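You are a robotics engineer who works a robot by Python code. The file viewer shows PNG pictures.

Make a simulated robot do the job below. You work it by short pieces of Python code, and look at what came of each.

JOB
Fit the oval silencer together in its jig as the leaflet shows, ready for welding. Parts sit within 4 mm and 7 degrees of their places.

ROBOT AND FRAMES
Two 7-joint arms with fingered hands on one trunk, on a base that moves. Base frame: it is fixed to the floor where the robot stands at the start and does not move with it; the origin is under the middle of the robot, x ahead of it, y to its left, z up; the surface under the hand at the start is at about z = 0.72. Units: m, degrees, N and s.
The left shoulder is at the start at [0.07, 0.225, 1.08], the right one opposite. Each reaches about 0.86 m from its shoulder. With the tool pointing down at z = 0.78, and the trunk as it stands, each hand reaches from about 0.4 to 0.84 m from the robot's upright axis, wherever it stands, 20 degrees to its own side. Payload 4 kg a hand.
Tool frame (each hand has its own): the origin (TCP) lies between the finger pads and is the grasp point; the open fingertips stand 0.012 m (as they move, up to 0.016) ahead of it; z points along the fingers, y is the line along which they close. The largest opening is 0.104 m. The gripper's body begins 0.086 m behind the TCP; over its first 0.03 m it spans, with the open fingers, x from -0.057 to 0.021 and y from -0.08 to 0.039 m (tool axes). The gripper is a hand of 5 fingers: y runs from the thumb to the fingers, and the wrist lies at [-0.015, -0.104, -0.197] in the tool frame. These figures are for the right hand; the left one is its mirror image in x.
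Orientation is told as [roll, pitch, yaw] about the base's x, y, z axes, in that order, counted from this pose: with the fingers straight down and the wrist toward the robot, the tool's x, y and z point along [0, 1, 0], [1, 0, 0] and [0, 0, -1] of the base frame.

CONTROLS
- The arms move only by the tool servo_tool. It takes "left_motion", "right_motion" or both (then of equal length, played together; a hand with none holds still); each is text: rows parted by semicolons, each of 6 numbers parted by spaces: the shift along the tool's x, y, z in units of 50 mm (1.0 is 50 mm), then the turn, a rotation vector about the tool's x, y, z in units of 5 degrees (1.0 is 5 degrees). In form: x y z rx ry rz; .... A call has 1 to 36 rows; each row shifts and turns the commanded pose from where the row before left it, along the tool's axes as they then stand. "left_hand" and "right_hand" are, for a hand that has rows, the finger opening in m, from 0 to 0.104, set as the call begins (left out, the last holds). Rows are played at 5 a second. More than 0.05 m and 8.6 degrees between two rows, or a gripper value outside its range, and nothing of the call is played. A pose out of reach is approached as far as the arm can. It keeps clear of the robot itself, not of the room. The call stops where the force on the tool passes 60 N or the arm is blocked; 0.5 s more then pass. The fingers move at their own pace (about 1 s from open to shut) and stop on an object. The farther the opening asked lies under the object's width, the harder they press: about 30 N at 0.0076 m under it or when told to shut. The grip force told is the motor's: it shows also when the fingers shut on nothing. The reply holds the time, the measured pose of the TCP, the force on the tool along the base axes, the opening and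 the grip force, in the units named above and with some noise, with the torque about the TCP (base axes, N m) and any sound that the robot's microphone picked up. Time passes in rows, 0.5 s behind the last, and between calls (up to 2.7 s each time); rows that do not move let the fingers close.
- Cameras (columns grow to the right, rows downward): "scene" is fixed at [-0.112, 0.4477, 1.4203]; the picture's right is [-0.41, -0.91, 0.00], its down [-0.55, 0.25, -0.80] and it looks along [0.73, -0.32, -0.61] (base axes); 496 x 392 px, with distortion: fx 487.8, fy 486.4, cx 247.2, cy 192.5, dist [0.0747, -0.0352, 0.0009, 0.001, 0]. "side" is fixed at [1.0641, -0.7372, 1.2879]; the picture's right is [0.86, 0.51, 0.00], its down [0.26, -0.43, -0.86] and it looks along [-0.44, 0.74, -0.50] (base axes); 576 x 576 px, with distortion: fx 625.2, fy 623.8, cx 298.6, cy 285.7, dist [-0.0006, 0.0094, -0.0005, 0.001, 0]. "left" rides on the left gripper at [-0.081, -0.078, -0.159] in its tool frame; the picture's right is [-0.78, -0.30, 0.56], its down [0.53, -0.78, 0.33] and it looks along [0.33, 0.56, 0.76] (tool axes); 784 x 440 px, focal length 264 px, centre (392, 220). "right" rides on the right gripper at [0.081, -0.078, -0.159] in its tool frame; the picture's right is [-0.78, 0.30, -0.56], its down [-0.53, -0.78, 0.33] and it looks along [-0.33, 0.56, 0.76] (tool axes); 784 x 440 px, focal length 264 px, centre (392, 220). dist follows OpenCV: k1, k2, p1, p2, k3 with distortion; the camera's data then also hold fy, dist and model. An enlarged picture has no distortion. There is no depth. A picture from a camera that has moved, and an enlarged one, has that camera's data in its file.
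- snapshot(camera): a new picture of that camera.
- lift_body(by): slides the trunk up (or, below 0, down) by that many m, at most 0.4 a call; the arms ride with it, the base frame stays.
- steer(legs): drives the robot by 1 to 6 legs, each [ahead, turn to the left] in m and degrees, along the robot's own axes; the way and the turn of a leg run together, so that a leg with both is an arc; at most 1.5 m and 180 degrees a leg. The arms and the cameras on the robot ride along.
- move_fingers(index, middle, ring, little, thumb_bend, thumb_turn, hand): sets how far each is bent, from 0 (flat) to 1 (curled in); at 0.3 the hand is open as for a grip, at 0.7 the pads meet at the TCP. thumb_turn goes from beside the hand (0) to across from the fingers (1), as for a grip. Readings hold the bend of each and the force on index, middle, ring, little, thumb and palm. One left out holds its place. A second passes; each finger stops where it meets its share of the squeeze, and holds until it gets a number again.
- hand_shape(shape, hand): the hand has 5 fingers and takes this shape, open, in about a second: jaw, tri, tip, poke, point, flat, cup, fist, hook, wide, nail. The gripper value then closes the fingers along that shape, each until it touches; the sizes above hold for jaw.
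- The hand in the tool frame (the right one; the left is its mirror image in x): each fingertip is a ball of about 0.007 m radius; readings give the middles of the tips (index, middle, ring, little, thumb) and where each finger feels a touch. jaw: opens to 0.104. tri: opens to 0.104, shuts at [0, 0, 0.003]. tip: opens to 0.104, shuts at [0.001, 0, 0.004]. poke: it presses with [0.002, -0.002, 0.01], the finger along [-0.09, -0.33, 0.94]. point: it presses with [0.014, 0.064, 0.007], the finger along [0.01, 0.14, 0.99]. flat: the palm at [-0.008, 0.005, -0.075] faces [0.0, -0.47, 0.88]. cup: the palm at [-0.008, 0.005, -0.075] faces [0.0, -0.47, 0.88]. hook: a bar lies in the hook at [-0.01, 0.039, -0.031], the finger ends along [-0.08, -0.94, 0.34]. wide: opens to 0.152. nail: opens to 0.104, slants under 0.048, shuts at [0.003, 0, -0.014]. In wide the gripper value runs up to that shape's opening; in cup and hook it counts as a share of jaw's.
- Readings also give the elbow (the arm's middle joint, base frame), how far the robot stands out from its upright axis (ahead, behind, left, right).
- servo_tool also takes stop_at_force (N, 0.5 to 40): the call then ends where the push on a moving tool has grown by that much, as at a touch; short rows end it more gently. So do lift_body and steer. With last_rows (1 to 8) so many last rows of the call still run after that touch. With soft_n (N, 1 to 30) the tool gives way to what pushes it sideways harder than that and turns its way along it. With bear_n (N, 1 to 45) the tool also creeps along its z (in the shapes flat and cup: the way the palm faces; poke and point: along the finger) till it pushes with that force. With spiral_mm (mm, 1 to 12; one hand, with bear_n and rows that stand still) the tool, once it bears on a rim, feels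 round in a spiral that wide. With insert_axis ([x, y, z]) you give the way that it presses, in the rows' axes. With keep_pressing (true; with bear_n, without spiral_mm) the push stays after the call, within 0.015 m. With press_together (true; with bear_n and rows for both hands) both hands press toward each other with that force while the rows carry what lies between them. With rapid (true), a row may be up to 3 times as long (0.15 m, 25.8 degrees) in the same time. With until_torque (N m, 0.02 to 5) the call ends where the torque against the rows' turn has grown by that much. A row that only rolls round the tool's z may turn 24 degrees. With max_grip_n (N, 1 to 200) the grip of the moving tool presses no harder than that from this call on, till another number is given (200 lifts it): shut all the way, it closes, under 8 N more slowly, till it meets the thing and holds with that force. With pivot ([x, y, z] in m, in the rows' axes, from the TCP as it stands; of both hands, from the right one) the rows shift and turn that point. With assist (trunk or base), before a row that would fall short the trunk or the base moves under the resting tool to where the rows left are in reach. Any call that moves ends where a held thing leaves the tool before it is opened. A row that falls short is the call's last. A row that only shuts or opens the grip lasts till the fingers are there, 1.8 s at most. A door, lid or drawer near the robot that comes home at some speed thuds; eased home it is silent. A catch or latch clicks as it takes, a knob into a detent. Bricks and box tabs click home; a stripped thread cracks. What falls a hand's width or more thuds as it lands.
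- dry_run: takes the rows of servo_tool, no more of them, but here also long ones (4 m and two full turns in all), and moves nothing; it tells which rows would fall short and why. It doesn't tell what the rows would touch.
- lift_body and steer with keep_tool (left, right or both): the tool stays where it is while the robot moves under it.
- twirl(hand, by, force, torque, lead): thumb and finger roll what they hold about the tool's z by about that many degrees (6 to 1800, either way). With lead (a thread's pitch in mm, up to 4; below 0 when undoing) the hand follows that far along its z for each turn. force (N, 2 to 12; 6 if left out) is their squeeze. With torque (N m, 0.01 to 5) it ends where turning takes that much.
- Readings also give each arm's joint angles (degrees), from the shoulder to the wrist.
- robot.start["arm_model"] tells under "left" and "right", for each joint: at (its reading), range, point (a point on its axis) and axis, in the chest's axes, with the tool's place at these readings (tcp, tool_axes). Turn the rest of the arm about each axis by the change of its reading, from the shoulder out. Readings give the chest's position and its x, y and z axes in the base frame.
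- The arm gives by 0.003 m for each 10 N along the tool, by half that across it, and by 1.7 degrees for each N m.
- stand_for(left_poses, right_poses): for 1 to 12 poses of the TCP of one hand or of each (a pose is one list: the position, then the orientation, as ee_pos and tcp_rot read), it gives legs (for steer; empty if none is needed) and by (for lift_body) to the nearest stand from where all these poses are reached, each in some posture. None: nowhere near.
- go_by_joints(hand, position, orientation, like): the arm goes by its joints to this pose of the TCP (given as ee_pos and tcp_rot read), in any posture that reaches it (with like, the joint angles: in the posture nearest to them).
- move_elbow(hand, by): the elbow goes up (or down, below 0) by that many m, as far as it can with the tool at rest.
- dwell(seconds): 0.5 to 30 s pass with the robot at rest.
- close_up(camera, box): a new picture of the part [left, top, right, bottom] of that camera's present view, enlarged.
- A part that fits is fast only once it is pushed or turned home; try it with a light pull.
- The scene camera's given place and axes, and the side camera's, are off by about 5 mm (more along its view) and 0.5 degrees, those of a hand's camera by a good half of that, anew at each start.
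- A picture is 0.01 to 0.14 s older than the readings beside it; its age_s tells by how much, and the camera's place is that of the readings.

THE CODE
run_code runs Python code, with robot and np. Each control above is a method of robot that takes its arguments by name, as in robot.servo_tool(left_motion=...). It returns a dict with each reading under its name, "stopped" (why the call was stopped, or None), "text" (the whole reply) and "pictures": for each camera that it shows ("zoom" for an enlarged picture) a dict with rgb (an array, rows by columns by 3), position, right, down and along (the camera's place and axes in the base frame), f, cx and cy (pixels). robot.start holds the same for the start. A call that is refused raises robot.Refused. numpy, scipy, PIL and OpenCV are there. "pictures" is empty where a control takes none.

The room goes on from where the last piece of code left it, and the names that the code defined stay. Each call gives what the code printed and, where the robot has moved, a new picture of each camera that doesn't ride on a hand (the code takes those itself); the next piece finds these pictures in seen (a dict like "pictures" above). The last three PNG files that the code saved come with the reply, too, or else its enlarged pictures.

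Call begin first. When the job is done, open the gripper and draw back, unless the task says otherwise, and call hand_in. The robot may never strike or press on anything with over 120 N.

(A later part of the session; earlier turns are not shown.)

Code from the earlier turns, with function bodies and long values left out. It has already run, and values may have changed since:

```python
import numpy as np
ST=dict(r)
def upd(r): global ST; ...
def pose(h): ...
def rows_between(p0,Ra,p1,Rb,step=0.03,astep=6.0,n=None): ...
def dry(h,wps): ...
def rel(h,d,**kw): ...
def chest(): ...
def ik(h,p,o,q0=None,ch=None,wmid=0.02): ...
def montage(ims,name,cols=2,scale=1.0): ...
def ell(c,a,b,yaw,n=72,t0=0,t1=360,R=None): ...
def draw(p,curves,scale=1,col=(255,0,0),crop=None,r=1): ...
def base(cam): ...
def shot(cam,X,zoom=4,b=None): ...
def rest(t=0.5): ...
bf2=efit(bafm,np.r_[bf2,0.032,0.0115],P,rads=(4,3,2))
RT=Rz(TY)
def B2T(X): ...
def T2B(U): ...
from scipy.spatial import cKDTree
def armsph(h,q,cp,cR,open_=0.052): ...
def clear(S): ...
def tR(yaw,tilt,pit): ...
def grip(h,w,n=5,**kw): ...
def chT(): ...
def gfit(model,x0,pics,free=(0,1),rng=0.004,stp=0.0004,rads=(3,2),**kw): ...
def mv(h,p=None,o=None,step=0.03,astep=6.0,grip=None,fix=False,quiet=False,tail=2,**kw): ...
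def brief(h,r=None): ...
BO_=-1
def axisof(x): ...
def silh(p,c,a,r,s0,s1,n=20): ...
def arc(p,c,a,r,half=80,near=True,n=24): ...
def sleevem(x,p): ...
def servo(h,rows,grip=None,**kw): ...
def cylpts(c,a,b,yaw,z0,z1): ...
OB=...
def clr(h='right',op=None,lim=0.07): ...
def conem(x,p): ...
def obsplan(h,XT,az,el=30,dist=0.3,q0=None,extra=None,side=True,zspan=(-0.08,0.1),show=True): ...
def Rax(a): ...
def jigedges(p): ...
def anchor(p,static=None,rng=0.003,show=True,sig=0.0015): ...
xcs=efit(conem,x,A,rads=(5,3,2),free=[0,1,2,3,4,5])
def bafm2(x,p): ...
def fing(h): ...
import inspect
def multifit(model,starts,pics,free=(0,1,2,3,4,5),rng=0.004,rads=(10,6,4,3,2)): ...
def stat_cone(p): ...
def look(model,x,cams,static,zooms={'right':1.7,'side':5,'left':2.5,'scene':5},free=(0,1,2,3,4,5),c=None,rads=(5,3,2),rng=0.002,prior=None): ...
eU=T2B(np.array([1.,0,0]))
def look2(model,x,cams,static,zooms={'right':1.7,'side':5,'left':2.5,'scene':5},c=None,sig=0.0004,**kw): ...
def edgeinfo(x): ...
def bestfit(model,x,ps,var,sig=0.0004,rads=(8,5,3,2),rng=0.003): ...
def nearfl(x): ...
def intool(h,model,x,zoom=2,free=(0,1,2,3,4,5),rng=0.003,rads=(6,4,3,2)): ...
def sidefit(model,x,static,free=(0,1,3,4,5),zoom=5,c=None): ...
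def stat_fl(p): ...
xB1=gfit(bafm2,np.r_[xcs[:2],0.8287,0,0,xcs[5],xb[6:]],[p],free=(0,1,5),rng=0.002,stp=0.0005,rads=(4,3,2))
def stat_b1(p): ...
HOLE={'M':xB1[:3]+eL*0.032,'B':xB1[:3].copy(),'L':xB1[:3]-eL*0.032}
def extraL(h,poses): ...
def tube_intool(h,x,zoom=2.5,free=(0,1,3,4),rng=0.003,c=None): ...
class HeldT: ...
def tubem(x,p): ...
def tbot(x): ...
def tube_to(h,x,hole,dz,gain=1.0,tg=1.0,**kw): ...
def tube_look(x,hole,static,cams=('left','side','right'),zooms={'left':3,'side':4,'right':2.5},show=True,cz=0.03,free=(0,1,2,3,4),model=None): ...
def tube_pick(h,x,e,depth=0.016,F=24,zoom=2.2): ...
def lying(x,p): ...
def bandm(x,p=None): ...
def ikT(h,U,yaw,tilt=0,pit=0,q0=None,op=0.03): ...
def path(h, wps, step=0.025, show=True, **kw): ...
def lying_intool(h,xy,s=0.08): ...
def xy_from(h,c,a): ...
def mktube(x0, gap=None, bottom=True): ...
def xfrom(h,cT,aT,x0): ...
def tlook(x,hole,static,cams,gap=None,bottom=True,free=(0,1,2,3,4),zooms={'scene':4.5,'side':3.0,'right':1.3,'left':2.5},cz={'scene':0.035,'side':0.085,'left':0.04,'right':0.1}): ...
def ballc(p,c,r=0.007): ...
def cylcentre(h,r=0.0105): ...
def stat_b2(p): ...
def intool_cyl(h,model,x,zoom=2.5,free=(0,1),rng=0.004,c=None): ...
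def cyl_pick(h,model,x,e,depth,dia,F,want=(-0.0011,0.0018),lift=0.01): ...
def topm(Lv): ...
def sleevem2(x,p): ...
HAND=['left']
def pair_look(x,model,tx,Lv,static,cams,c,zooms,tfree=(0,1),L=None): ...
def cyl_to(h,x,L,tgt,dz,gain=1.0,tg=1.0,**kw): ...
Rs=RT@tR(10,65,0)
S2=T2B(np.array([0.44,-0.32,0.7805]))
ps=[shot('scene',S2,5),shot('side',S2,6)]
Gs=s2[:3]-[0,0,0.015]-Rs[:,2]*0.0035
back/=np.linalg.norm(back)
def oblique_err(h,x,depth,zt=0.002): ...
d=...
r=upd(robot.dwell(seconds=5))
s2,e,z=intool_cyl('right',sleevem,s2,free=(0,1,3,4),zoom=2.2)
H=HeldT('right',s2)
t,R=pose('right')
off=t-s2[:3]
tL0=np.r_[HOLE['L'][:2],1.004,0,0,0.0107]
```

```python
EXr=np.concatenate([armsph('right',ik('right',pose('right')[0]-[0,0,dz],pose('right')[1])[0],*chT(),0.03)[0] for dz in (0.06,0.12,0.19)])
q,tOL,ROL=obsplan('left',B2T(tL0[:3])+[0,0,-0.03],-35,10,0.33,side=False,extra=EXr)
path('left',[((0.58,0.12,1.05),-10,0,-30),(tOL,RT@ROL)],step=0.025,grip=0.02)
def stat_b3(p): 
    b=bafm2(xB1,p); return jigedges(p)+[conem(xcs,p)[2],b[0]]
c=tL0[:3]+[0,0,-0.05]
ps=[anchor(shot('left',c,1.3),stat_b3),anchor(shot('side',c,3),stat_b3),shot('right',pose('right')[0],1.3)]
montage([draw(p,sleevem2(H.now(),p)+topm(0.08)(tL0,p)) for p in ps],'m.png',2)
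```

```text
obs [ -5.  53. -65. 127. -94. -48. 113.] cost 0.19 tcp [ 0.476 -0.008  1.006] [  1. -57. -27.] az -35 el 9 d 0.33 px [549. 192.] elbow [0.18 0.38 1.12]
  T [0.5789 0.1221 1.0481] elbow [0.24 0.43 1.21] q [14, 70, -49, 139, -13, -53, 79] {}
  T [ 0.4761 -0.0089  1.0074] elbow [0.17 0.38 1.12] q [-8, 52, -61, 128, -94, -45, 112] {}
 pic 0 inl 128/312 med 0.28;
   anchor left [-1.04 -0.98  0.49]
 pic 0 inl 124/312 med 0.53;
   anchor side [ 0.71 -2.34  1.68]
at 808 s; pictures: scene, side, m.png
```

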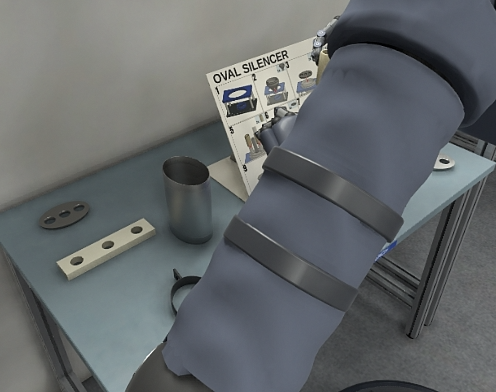

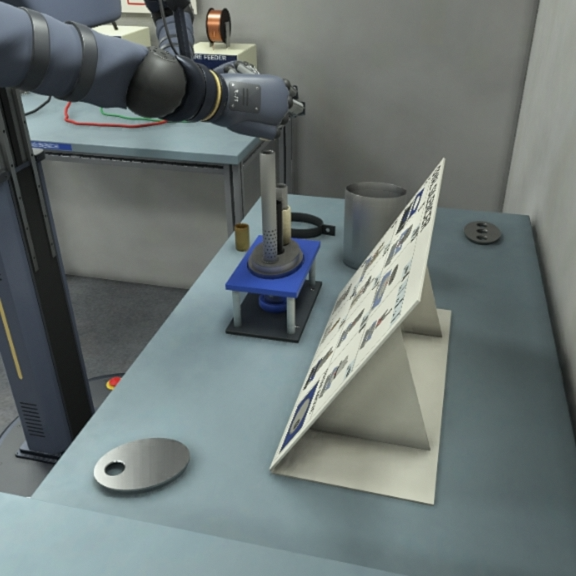

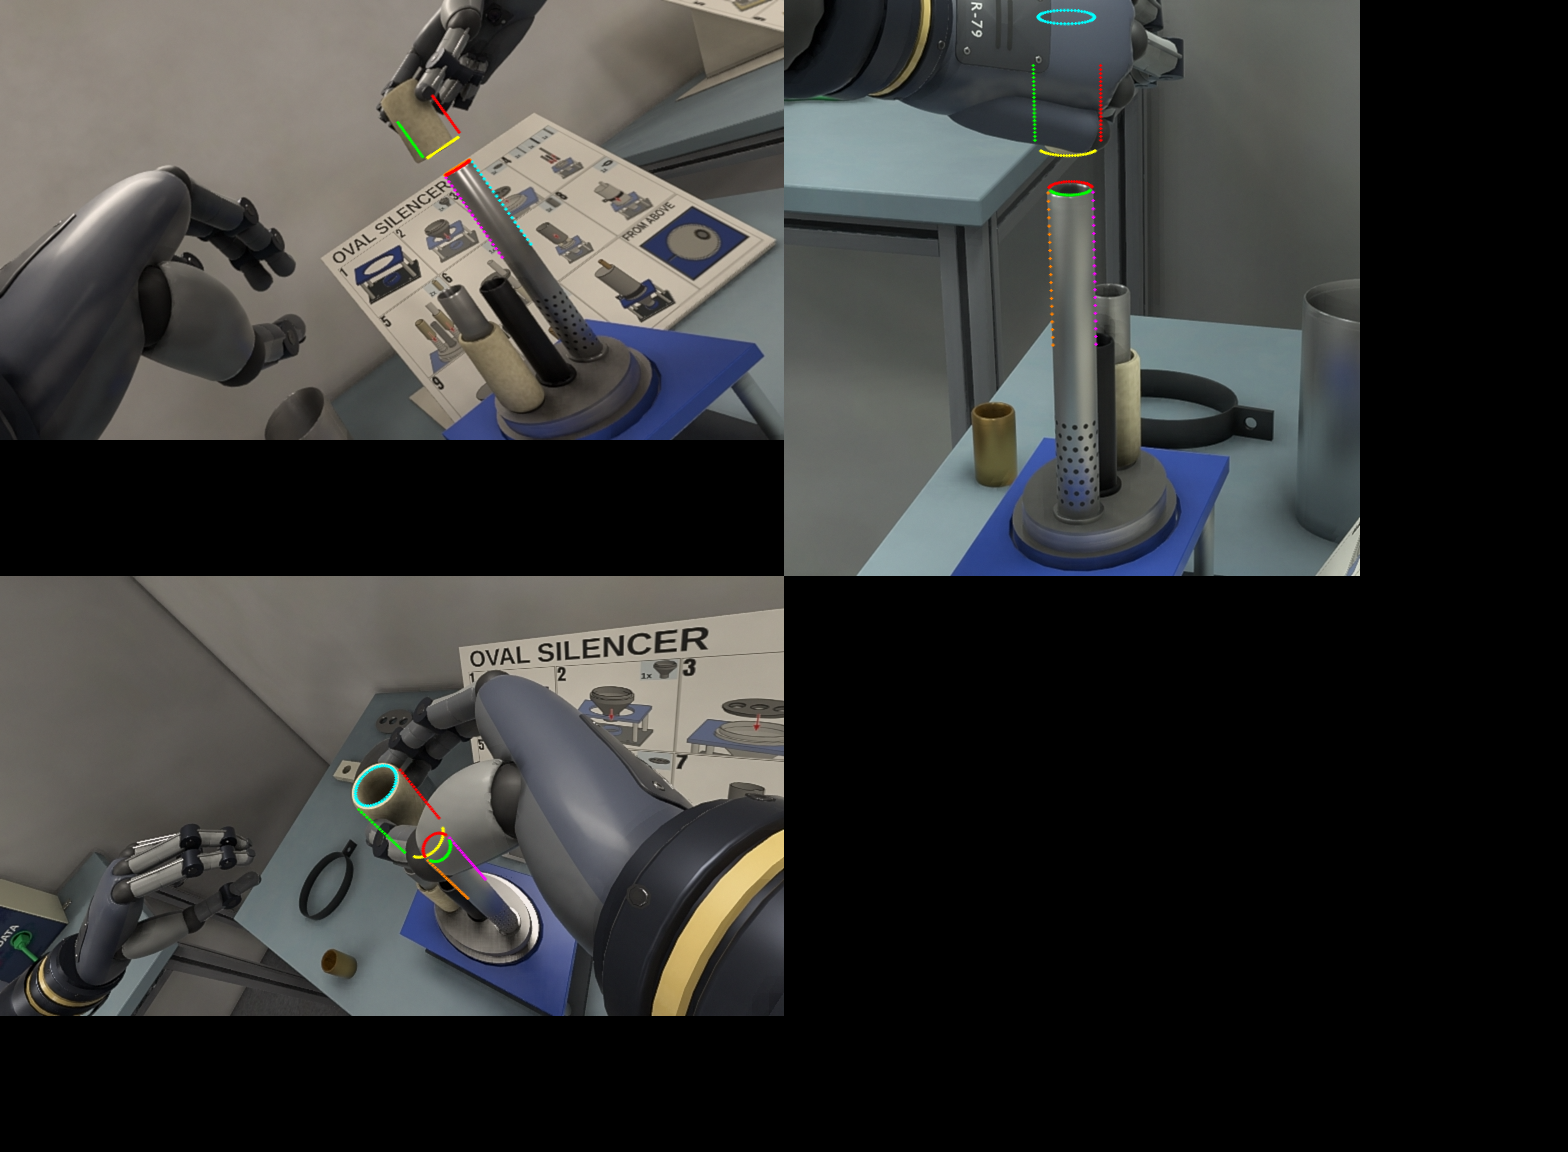

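```python
tL1=gfit(topm(0.11),tL0,ps[:2],free=(0,1,2,3,4),rng=0.002,stp=0.0005,rads=(5,3,2)); print(B2T(tL1[:3]),tL1[3:5],B2T(tL1[:3]-axisof(tL1)*0.175-HOLE['L']))
def stat_L(p):
    if p['cam']=='right': return stat_b3(p)+silh(p,tL1[:3],axisof(tL1),0.0107,-0.165,-0.06,20)
    return topm(0.09)(tL1,p)
def sleevem3(x,p):
    a=axisof(x); c=x[:3]
    if p['cam']=='right': return silh(p,c,a,x[5],-0.02,-0.003,10)+[(ell(c,x[6],x[6],0,48,R=Rax(a)),BO_)]
    if p['cam']=='side': return [arc(p,c-a*x[7],a,x[5]-0.0009,50)]
    return silh(p,c,a,x[5],-x[7]+0.003,-0.003,24)+[arc(p,c-a*x[7],a,x[5]-0.0009,60)]
def lookL(x,cams=('left','right'),model=sleevem3,L=0.06,rng=0.004):
    ps=[anchor(shot(cam,tL1[:3]+[0,0,0.005] if cam!='right' else pose('right')[0]-[0,0,0.02],{'left':3.2,'side':4,'right':1.6}[cam]),stat_L,show=False) for cam in cams]
    xx=gfit(model,x,ps,free=(0,1,2,3,4),rng=rng,stp=0.0005,rads=(10,6,4,3,2))
    b=xx[:3]-axisof(xx)*L; print('  bottom-top',(B2T(b-tL1[:3])*1000).round(2),'lean',np.degrees(B2T(axisof(xx))[:2]).round(2)); return xx,ps
xx,ps=lookL(H.now(),('left','right','side'),rng=0.007)
montage([draw(p,sleevem3(xx,p)+stat_L(p)) for p in ps],'m.png',2)
```

```text
pic 0 inl 67/88 med 0.24; pic 1 inl 67/88 med 0.47;
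[ 0.5461 -0.1897  1.0031] [-0.3785  0.1966] [ 0.0005 -0.0002 -0.0006]
 pic 0 inl 58/72 med 0.41; pic 1 inl 53/68 med 0.37; pic 2 inl 16/24 med 0.58;
  bottom-top [ 2.81  5.98 19.88] lean [-1.4 -3.1]
at 808 s; pictures: m.png
```

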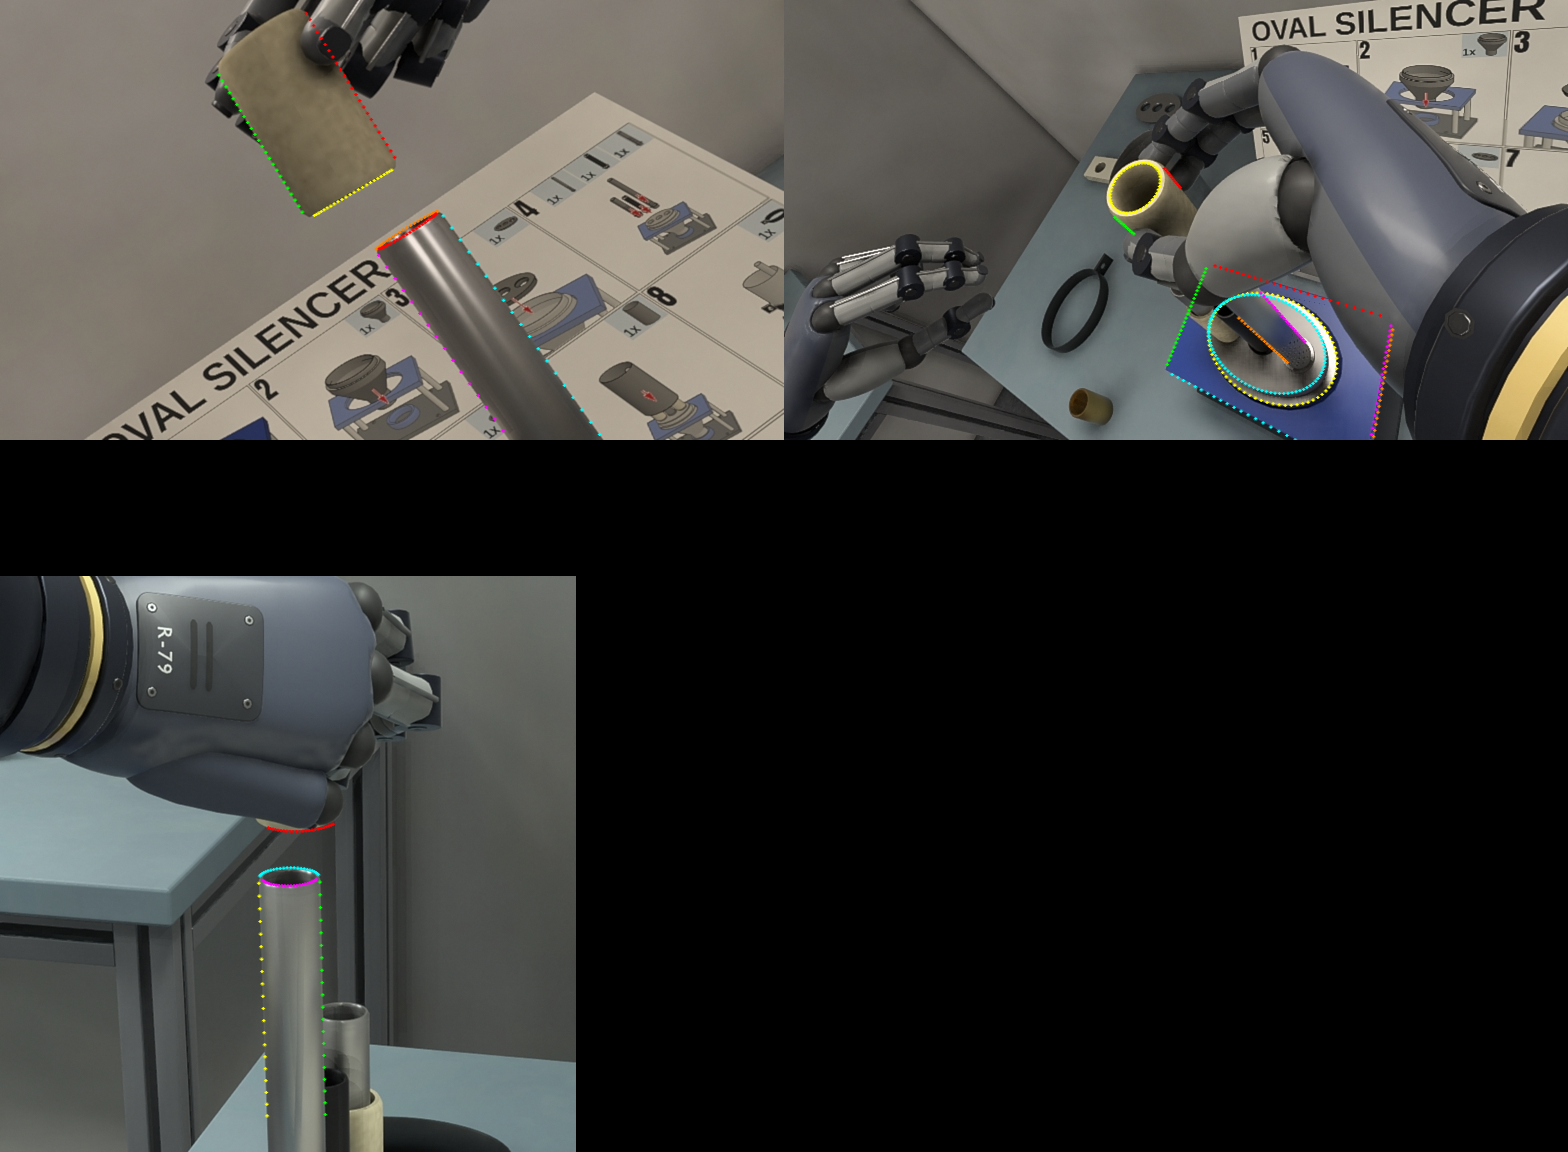

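```python
H=HeldT('right',xx)
cyl_to('right',xx,0.06,tL1[:3],0.010,gain=0.9,tg=0.9,step=0.005,astep=1.5)
xx,ps=lookL(H.now(),('left','right','side')); H=HeldT('right',xx)
for k in range(4):
    cyl_to('right',xx,0.06,tL1[:3],0.003,gain=0.65,tg=0.5,step=0.004,quiet=True)
    xx,ps=lookL(H.now(),('left','right','side')); H=HeldT('right',xx)
    e=xx[:3]-axisof(xx)*0.06-tL1[:3]
    if np.hypot(e[0],e[1])<0.0009: break
clr('right')
montage([draw(p,sleevem3(xx,p)) for p in ps],'m.png',2)
```

```text
right t=809.1 pos=[0.581, -0.0192, 1.0591] rot=[62.9, 1.5, 26.9] F=[-0.02, 0.12, 0.05] T=[0.01, -0.04, 0.0] w=0.0257 g=7.9
 pic 0 inl 60/72 med 0.26; pic 1 inl 46/68 med 0.56; pic 2 inl 23/24 med 0.48;
  bottom-top [-0.43  1.01 10.64] lean [ 0.58 -1.45]
 pic 0 inl 47/72 med 0.47; pic 1 inl 57/68 med 0.28; pic 2 inl 17/24 med 0.34;
  bottom-top [ 1.88 -0.54  1.8 ] lean [-0.04  0.67]
 pic 0 inl 26/72 med 0.69; pic 1 inl 55/68 med 0.25; pic 2 inl 17/24 med 0.43;
  bottom-top [ 0.13 -0.76  1.8 ] lean [1.01 1.57]
  T [ 0.5463 -0.194   1.0518] elbow [ 0.32 -0.62  1.27] q [64, 69, -100, 121, -8, 0, 144] {'tubeL': (0.032, 1)}
at 811 s; pictures: scene, side, m.png
```

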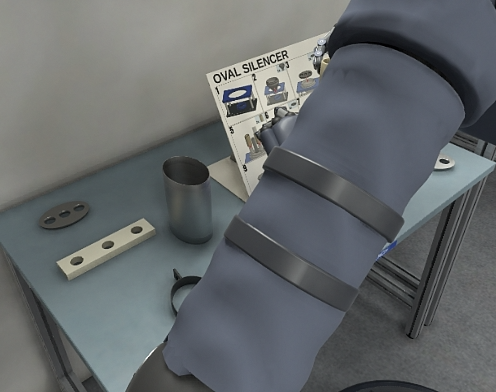

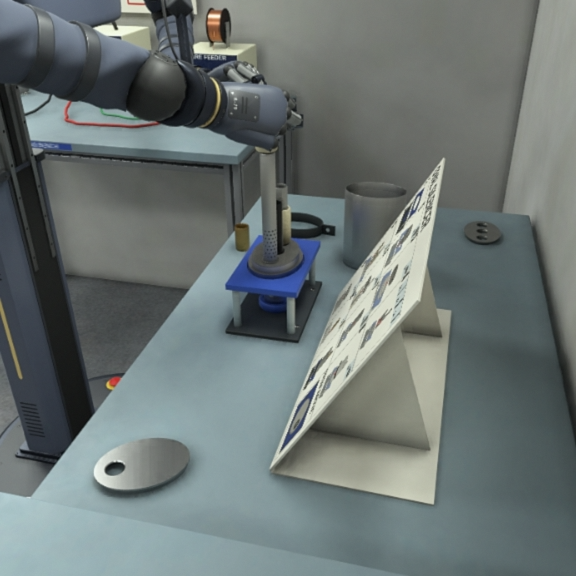

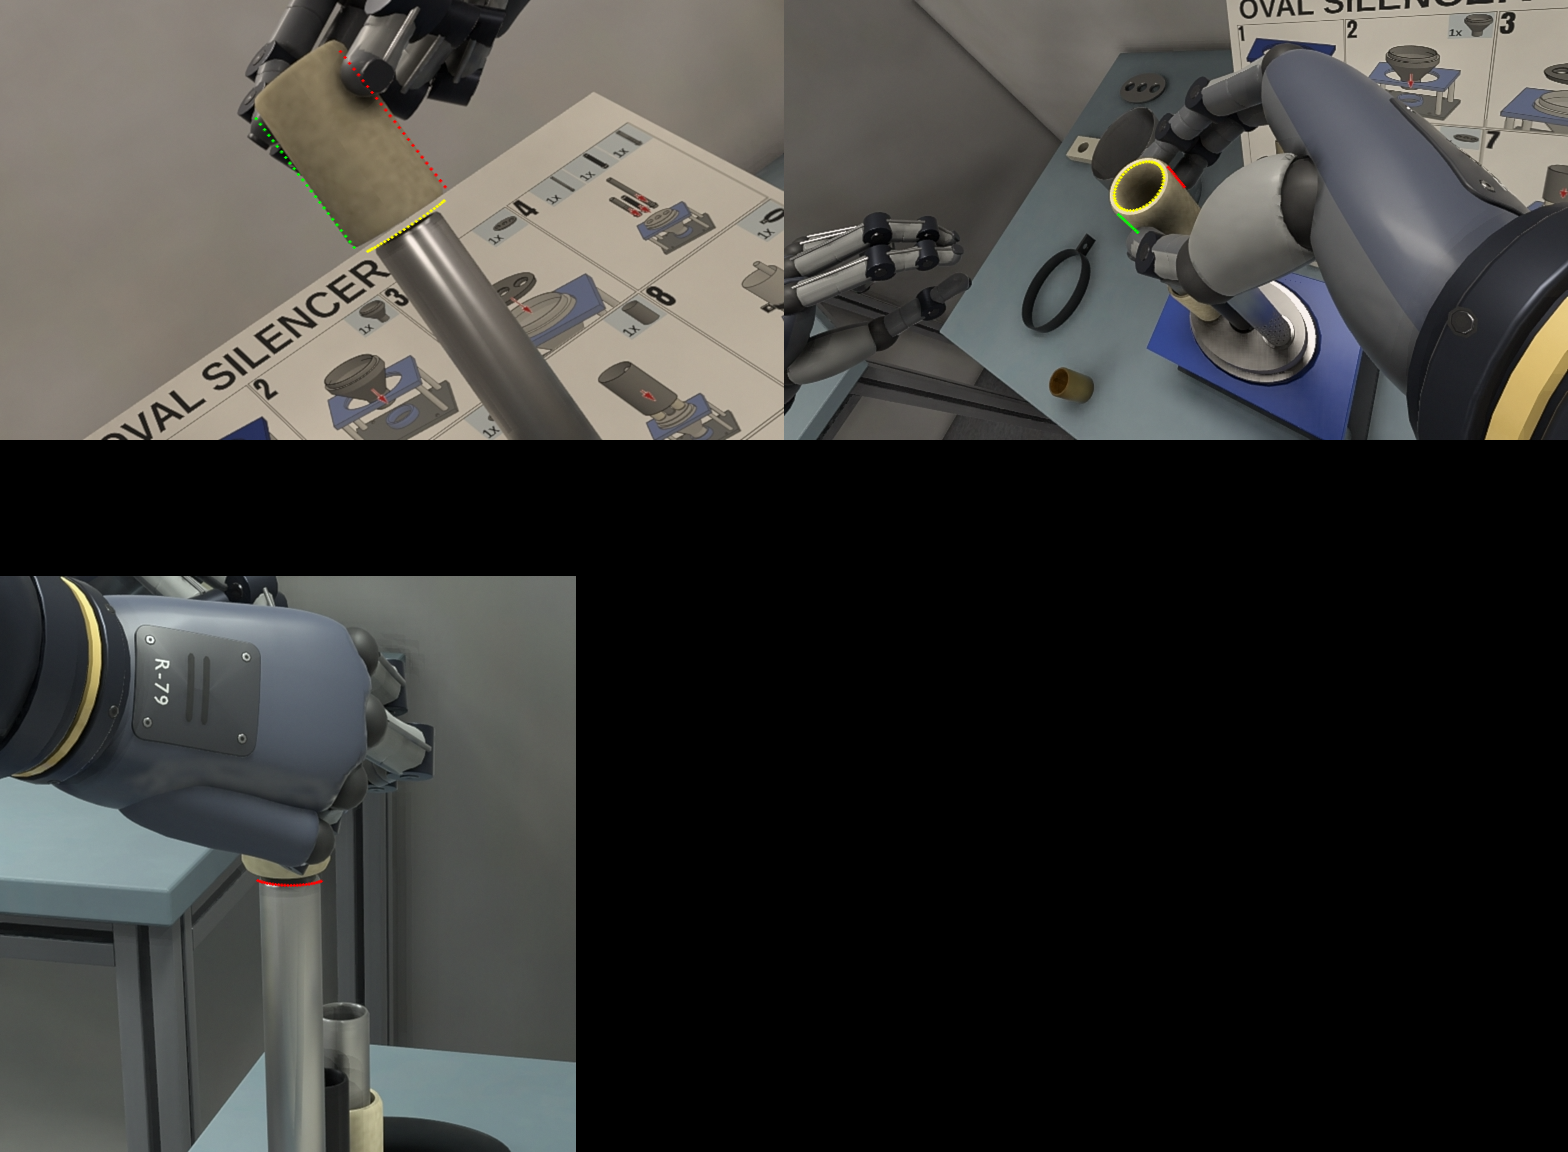

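```python
t,R=pose('right')
rows=rows_between(t,R,t+eU*0.0007+[0,0,-0.002],R)+rows_between(t,R,t+[0,0,-0.018],R,0.0015)
r=servo('right',rows,stop_at_force=2); brief('right',r); fing('right'); clr('right')
ps=[shot('left',tL1[:3]+[0,0,-0.02],2.5),shot('side',tL1[:3]-[0,0,0.05],3.2)]
montage([draw(p,topm(0.09)(tL1,p)) for p in ps],'m.png',2)
```

```text
right t=813.7 pos=[0.5796, -0.0206, 1.0327] rot=[62.2, 1.7, 27.0] F=[-1.2, 0.3, -0.5] T=[-0.02, -0.02, -0.03] w=0.0267 g=7.9
  ff [3.3, 3.5, 0.0, 0.0, 6.9, 0.0] bend [0.61, 0.62, 1.0, 1.0, 0.6, 1.0] I[9.4, 19.4, 4.2]/[8.9, 14.1, 3.2] M[-9.0, 18.8, 2.6]/[-7.9, 13.9, 4.3] T[-0.1, -20.6, 3.3]/[0.3, -16.2, 4.1]
  T [ 0.5462 -0.1949  1.0327] elbow [ 0.31 -0.62  1.25] q [56, 68, -94, 119, -9, 1, 142] {'tubeL': (0.013, 1)}
at 814 s; pictures: scene, side, m.png
```

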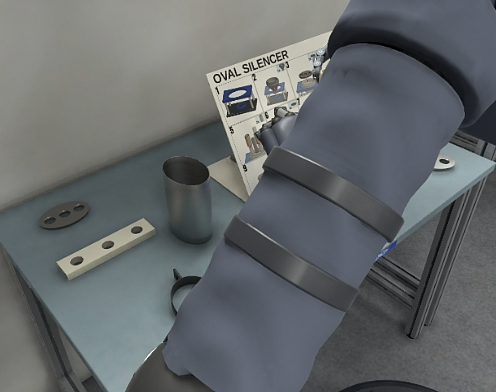

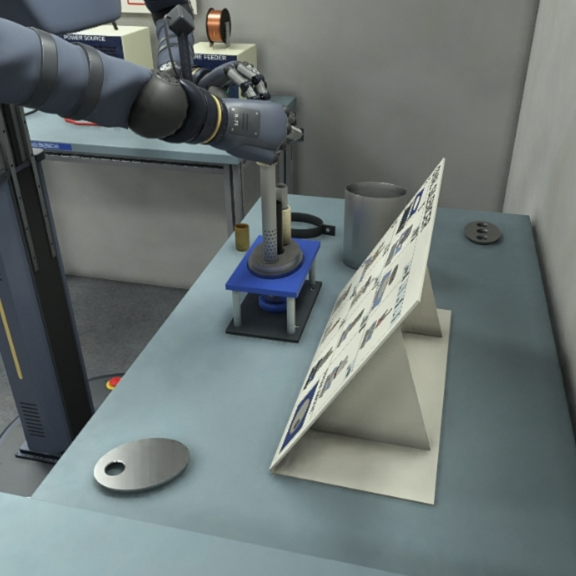

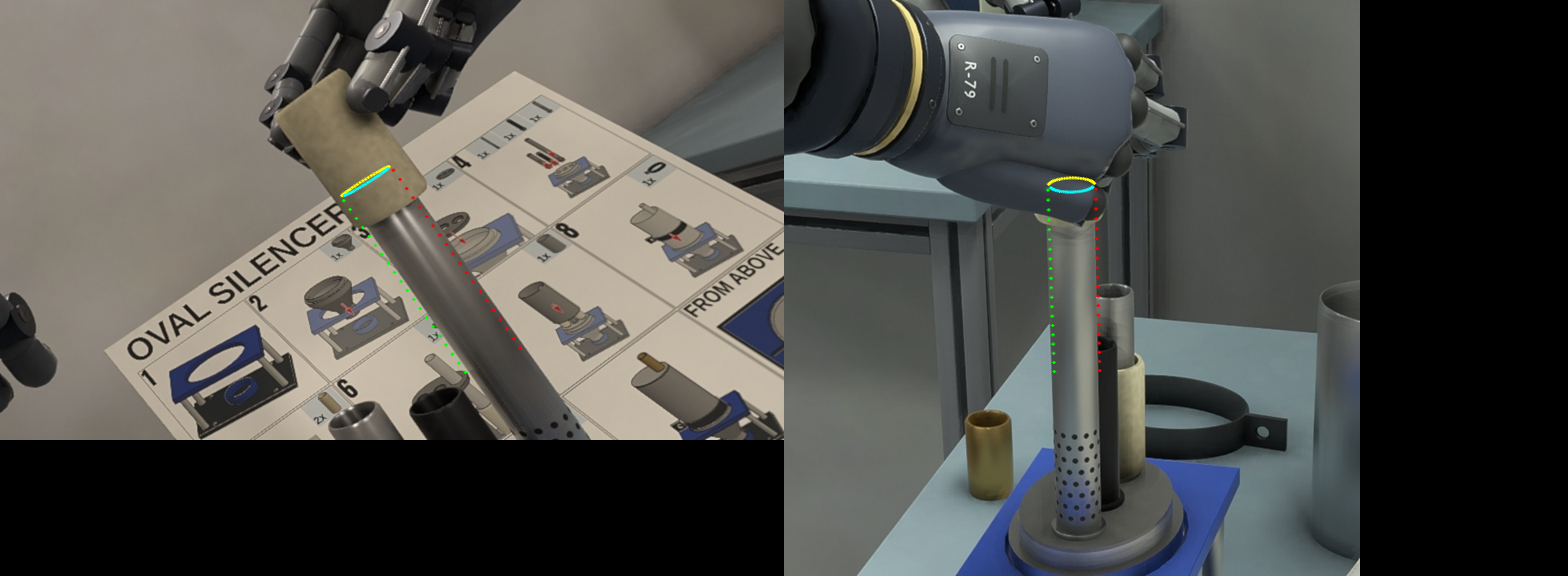

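```python
def Llean(show=True):
    ps=[anchor(shot('left',HOLE['L']+[0,0,0.09],1.5),stat_b3,show=False),anchor(shot('side',HOLE['L']+[0,0,0.09],3),stat_b3,show=False)]
    return ps
ims=[]
t0,R0_=pose('right')
for k in range(3):
    t,R=pose('right'); tgt=np.r_[t0[:2],t[2]-0.04]
    r=mv('right',tgt,R0_,step=0.003,stop_at_force=2.5,tail=1); fing('right'); clr('right')
    if r['stopped']: break
ps=Llean()
montage([draw(p,topm(0.17)(tL1,p)) for p in ps],'m.png',2)
```

```text
right t=816.9 pos=[0.5806, -0.0207, 0.994] rot=[62.2, 1.7, 27.0] F=[0.3, -0.1, -0.2] T=[0.03, 0.04, -0.03] w=0.0247 g=8.1
  ff [3.8, 2.9, 0.0, 0.0, 6.7, 0.1] bend [0.6, 0.62, 1.0, 1.0, 0.6, 1.0] I[9.4, 19.4, 4.2]/[8.8, 16.1, 2.6] M[-9.0, 18.8, 2.6]/[-9.4, 14.1, 4.5] T[-0.1, -20.6, 3.3]/[0.5, -15.9, 4.0]
  T [ 0.5472 -0.1953  0.994 ] elbow [ 0.31 -0.61  1.21] q [44, 64, -85, 113, -10, 3, 137] {'tubeL': (-0.001, 0), 'tubeB': (0.068, 1)}
right t=820.1 pos=[0.5789, -0.0195, 0.953] rot=[62.2, 1.7, 27.0] F=[0.5, 0.2, 0.1] T=[-0.02, 0.01, 0.01] w=0.0260 g=7.7
  ff [3.9, 3.4, 0.0, 0.1, 6.9, 0.0] bend [0.61, 0.61, 1.0, 1.0, 0.6, 1.0] I[9.4, 19.4, 4.2]/[9.3, 14.8, 3.0] M[-9.0, 18.8, 2.6]/[-8.8, 13.5, 5.2] T[-1.4, -20.3, 3.4]/[0.2, -16.2, 3.5]
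  T [ 0.5459 -0.1936  0.953 ] elbow [ 0.3  -0.6   1.18] q [35, 60, -78, 107, -10, 6, 132] {'tubeL': (-0.001, 0), 'tubeB': (0.034, 1), 'tubeM': (0.051, 0), 'slM': (0.066, 1)}
right t=823.5 pos=[0.5795, -0.0215, 0.913] rot=[62.2, 1.7, 27.0] F=[1.0, -0.2, -0.2] T=[-0.03, -0.02, -0.02] w=0.0261 g=8.1
  ff [3.8, 3.3, 0.1, 0.1, 6.8, 0.1] bend [0.61, 0.62, 1.0, 1.0, 0.6, 1.0] I[8.6, 18.8, 3.6]/[7.5, 13.6, 2.7] M[-9.2, 18.4, 2.6]/[-9.3, 12.3, 5.8] T[0.3, -22.8, 3.1]/[-0.2, -15.7, 4.2]
  T [ 0.5459 -0.1957  0.913 ] elbow [ 0.3  -0.58  1.15] q [28, 56, -74, 100, -10, 10, 128] {'tubeL': (-0.0, 0), 'tubeB': (0.015, 0), 'cone': (0.068, 3), 'tubeM': (0.043, 0), 'slM': (0.046, 0)}
at 824 s; pictures: scene, side, m.png
```

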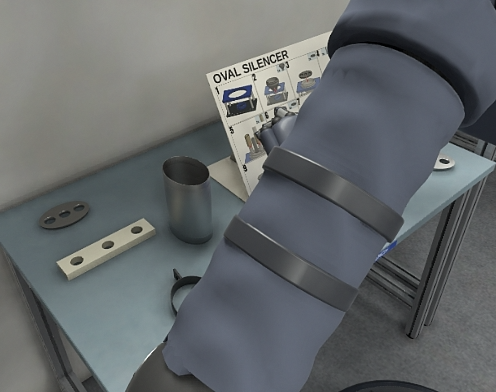

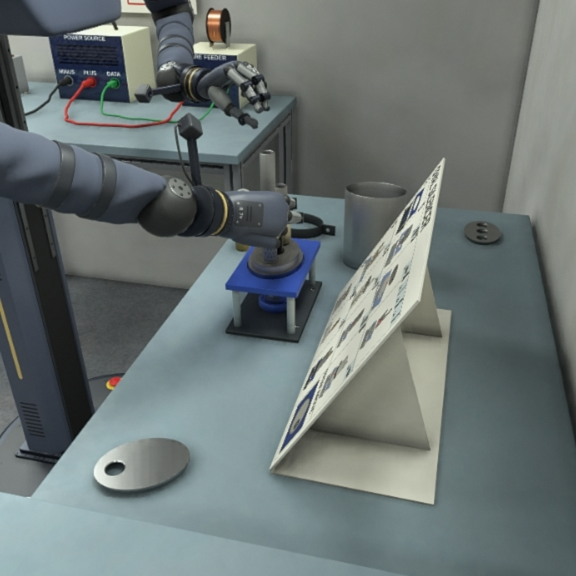

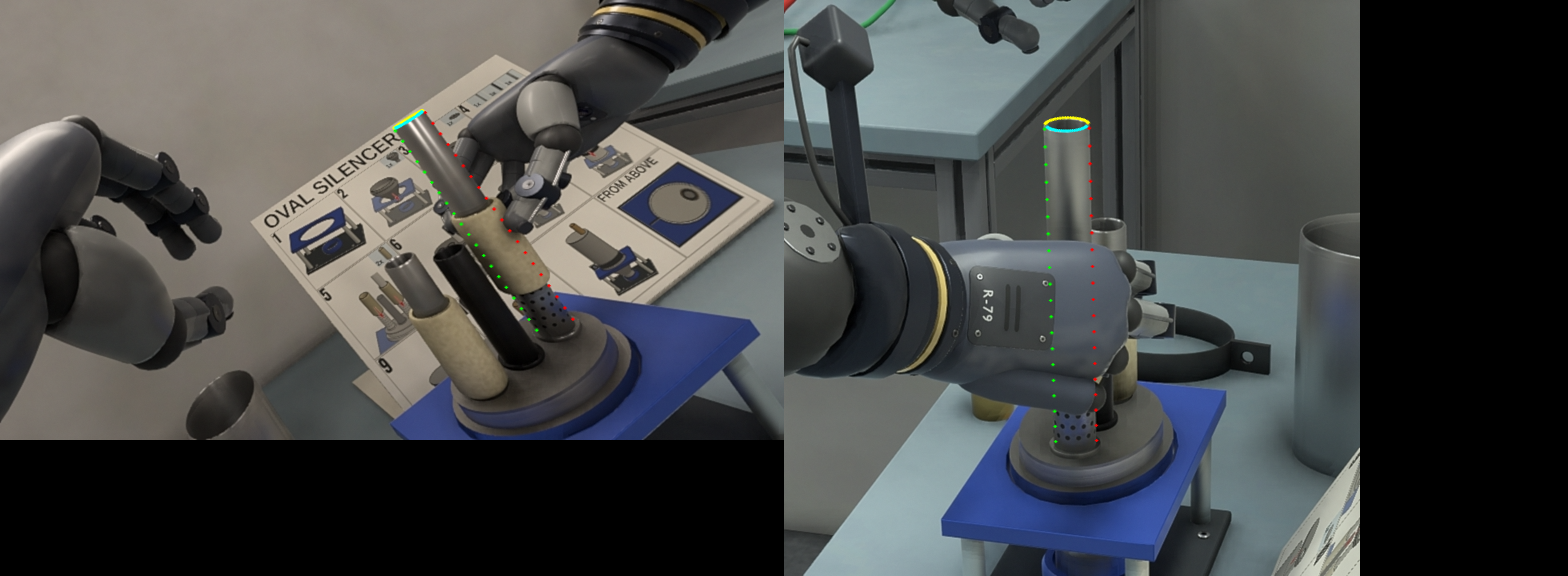

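```python
t,R=pose('right'); r=mv('right',np.r_[t0[:2]+T2B(np.array([0,0.0005,0]))[:2],t[2]-0.036],R0_,step=0.0025,stop_at_force=2.5,tail=1); fing('right'); clr('right')
r=grip('right',0.038,n=4); r=grip('right',0.056,n=4); fing('right')
t,R=pose('right'); mv('right',t-back*0.06+[0,0,0.01],R,step=0.008,stop_at_force=3); clr('right')
OB['slL']=cylpts(B2T(HOLE['L']),0.0155,0.0155,0,0.83,0.892)
path('right',[((0.50,-0.33,0.92),10,55)],step=0.02)
ps=[anchor(shot('left',HOLE['B']+[0,0,0.08],1.8),stat_b3,show=False),anchor(shot('side',HOLE['B']+[0,0,0.08],3.5),stat_b3,show=False)]
montage([p['rgb'] for p in ps],'m.png',2)
```

```text
right t=827.0 pos=[0.5798, -0.0188, 0.8776] rot=[62.2, 1.7, 27.0] F=[1.3, 0.3, -0.3] T=[-0.03, -0.01, 0.01] w=0.0264 g=7.9
  ff [4.1, 3.5, 0.0, 0.0, 6.9, 0.0] bend [0.61, 0.62, 1.0, 1.0, 0.59, 1.0] I[9.2, 18.9, 4.2]/[8.3, 14.9, 2.8] M[-8.8, 18.6, 2.9]/[-9.3, 13.8, 4.9] T[0.2, -20.9, 2.7]/[0.2, -15.8, 4.9]
  T [ 0.547  -0.1932  0.8776] elbow [ 0.29 -0.57  1.13] q [24, 52, -71, 93, -10, 14, 124] {'jig': (0.039, 3), 'tubeL': (-0.0, 0), 'tubeB': (0.012, 0), 'cone': (0.034, 1), 'tubeM': (0.041, 0), 'slM': (0.036, 0)}
  ff [0.0, 0.0, 0.0, 0.0, 0.1, 0.0] bend [0.49, 0.49, 0.95, 0.96, 0.49, 1.0] I[8.5, 34.2, 3.4]/None M[-8.9, 35.3, 4.1]/None T[0.4, -35.4, 3.9]/None
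right t=833.1 pos=[0.607, -0.0728, 0.8864] rot=[62.2, 1.8, 27.0] F=[-0.11, 0.09, 0.04] T=[0.01, 0.05, 0.02] w=0.0550 g=0.1
  T [ 0.5566 -0.2529  0.8864] elbow [ 0.28 -0.59  1.16] q [25, 58, -71, 90, -8, 22, 125] {'jig': (0.058, 1), 'tubeL': (0.047, 0), 'cone': (0.06, 1)}
  T [ 0.5005 -0.3305  0.9218] elbow [ 0.23 -0.63  1.23] q [14, 74, -63, 103, -2, 22, 115] {}
at 835 s; pictures: scene, side, m.png
```

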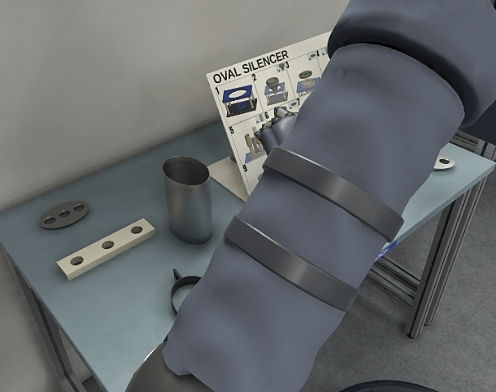

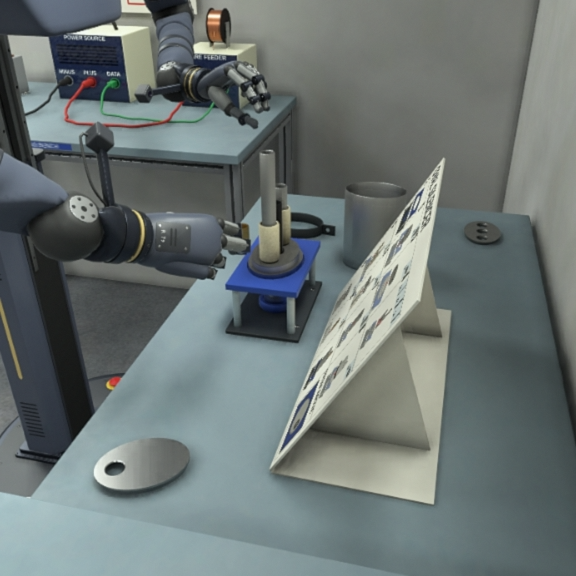

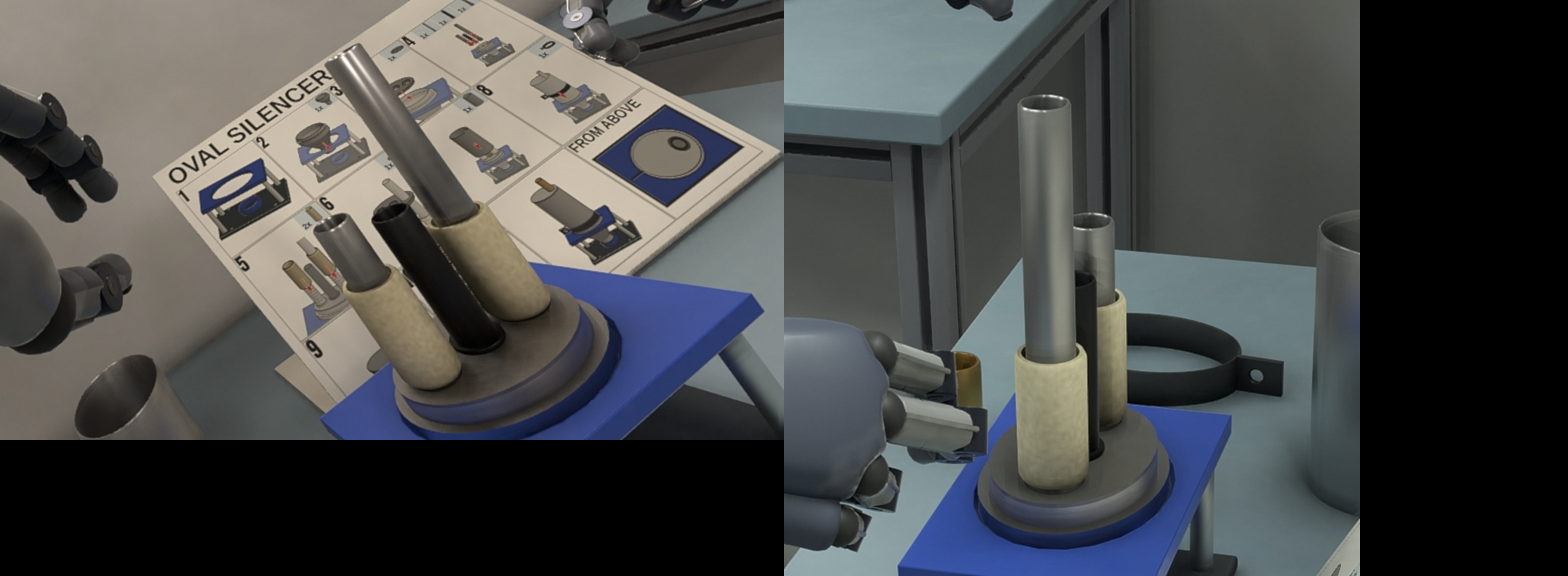

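```python
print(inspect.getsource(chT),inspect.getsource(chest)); print(bf2)
cp,cR=chest()
for cz in (1.30,1.22,1.15,1.08,1.0):
    out=[]
    for U in ((0.89,0.219,0.7305),(0.815,0.21,0.7305),(0.738,0.2,0.745)):
        q,e,ea,pts=ik('left',T2B(np.array(U)),RT@tR(0,0,0),q0=[45,40,-60,70,35,-45,40],ch=(np.r_[cp[:2],cz],cR)); out.append((round(float(e),3),q.round(0).astype(int).tolist()))
    print(cz,out)
```

```text
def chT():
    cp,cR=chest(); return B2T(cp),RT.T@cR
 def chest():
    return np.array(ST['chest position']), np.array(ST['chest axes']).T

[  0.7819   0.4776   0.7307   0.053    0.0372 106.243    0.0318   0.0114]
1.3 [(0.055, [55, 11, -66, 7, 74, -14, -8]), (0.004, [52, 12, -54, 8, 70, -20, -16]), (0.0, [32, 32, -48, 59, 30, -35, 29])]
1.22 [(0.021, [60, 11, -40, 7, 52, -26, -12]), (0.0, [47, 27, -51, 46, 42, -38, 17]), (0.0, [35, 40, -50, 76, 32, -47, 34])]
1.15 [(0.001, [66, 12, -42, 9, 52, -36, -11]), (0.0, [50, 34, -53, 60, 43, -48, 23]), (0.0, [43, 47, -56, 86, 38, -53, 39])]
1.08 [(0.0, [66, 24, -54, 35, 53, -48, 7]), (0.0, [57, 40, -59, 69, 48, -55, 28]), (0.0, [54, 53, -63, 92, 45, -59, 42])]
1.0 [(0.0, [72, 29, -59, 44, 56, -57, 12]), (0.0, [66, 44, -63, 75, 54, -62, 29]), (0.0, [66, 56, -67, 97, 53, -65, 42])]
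at 835 s; pictures: none, as the robot has not moved
```

```python
path('left',[((0.58,0.12,1.07),-10,0,-30),((0.73,0.22,1.14),0,0,0)],step=0.03,grip=0.03)
path('right',[((0.55,-0.45,1.05),10,40,0),((0.58,-0.48,1.19),15,30,-10)],step=0.03)
for h in ('left','right'):
    cpT,cRT=chT(); S=armsph(h,ST[h+'_joint angles'],cpT-[0,0,0.26],cRT,0.03)[0]; print(h,{k:float(v.min().round(3)) for k,v in clear(S).items()},'OB %.3f'%(cKDTree(np.concatenate(list(OB.values()))).query(S[:,:3])[0]-S[:,3]).min())
```

```text
T [0.5792 0.1185 1.0717] elbow [0.24 0.43 1.21] q [16, 71, -47, 141, -8, -54, 76] {}
  T [0.7296 0.2201 1.1404] elbow [0.37 0.39 1.24] q [60, 55, -47, 99, 55, -78, 34] {}
  T [ 0.5514 -0.4502  1.0491] elbow [ 0.2  -0.65  1.34] q [33, 93, -61, 106, -34, 32, 153] {}
  T [ 0.578  -0.4791  1.1897] elbow [ 0.18 -0.65  1.37] q [39, 101, -46, 106, -38, 42, 158] {}
left {'leaf': 0.253, 'wall': 0.214, 'nb': 0.818, 'nbstuff': 0.908, 'table': 0.147} OB 0.131
right {'leaf': 0.108, 'wall': 0.364, 'nb': 0.197, 'nbstuff': 0.217, 'table': 0.191} OB 0.238
at 843 s; pictures: scene, side
```

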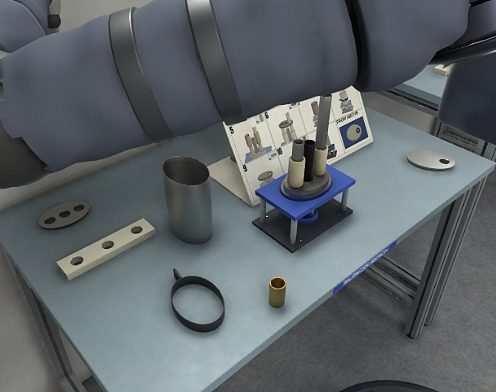

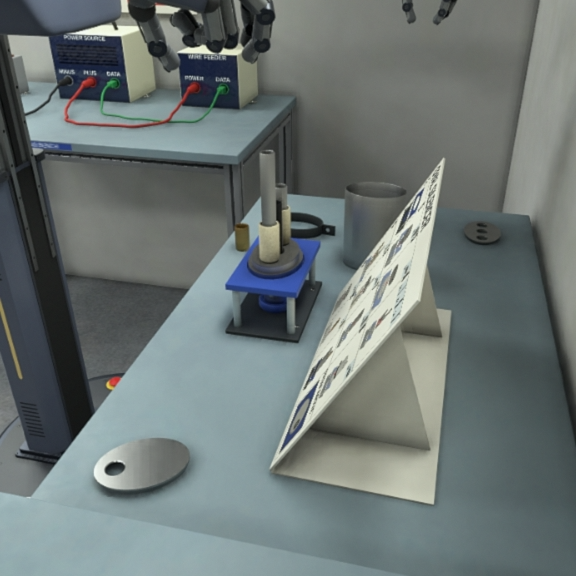

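```python
r=upd(robot.lift_body(by=-0.26)); rest(); print(ST['chest position']); clr('left'); clr('right')
r=upd(robot.hand_shape(shape='tip',hand='left'))
path('left',[((0.84,0.219,0.84),0),((0.89,0.219,0.79),0)],step=0.02,grip=0.09)
xb=np.r_[bf2[:2],0.7287,0,0,bf2[5],0.053,0.037,0.032,0.0117]
z=shot('left',xb[:3],1.6); xb=gfit(bafm2,xb,[z],free=(0,1,5),rng=0.005,stp=0.0006,rads=(6,4,3,2)); print(B2T(xb[:3]),xb[5])
zs=shot('scene',T2B(np.array([0.8,0.2,0.73])),3)
b=base('left')
montage([draw(z,bafm2(xb,z)),zs['rgb'],b['rgb']],'m.png',2)
```

```text
[0.1469, -0.057, 1.0706]
  T [0.7305 0.2206 0.8806] elbow [0.37 0.39 0.98] q [59, 55, -47, 99, 54, -78, 34] {}
  T [ 0.5786 -0.4798  0.9291] elbow [ 0.17 -0.65  1.12] q [39, 101, -46, 106, -38, 42, 158] {}
  T [0.8393 0.2199 0.8387] elbow [0.44 0.32 0.97] q [66, 38, -50, 67, 50, -69, 20] {}
  T [0.8903 0.2182 0.7904] elbow [0.48 0.26 0.97] q [68, 27, -51, 44, 50, -58, 10] {'wall': (0.045, 7), 'table': (0.057, 0)}
 pic 0 inl 100/186 med 0.38;
[0.8916 0.219  0.7287] 106.04890862295463
at 851 s; pictures: scene, side, m.png
```

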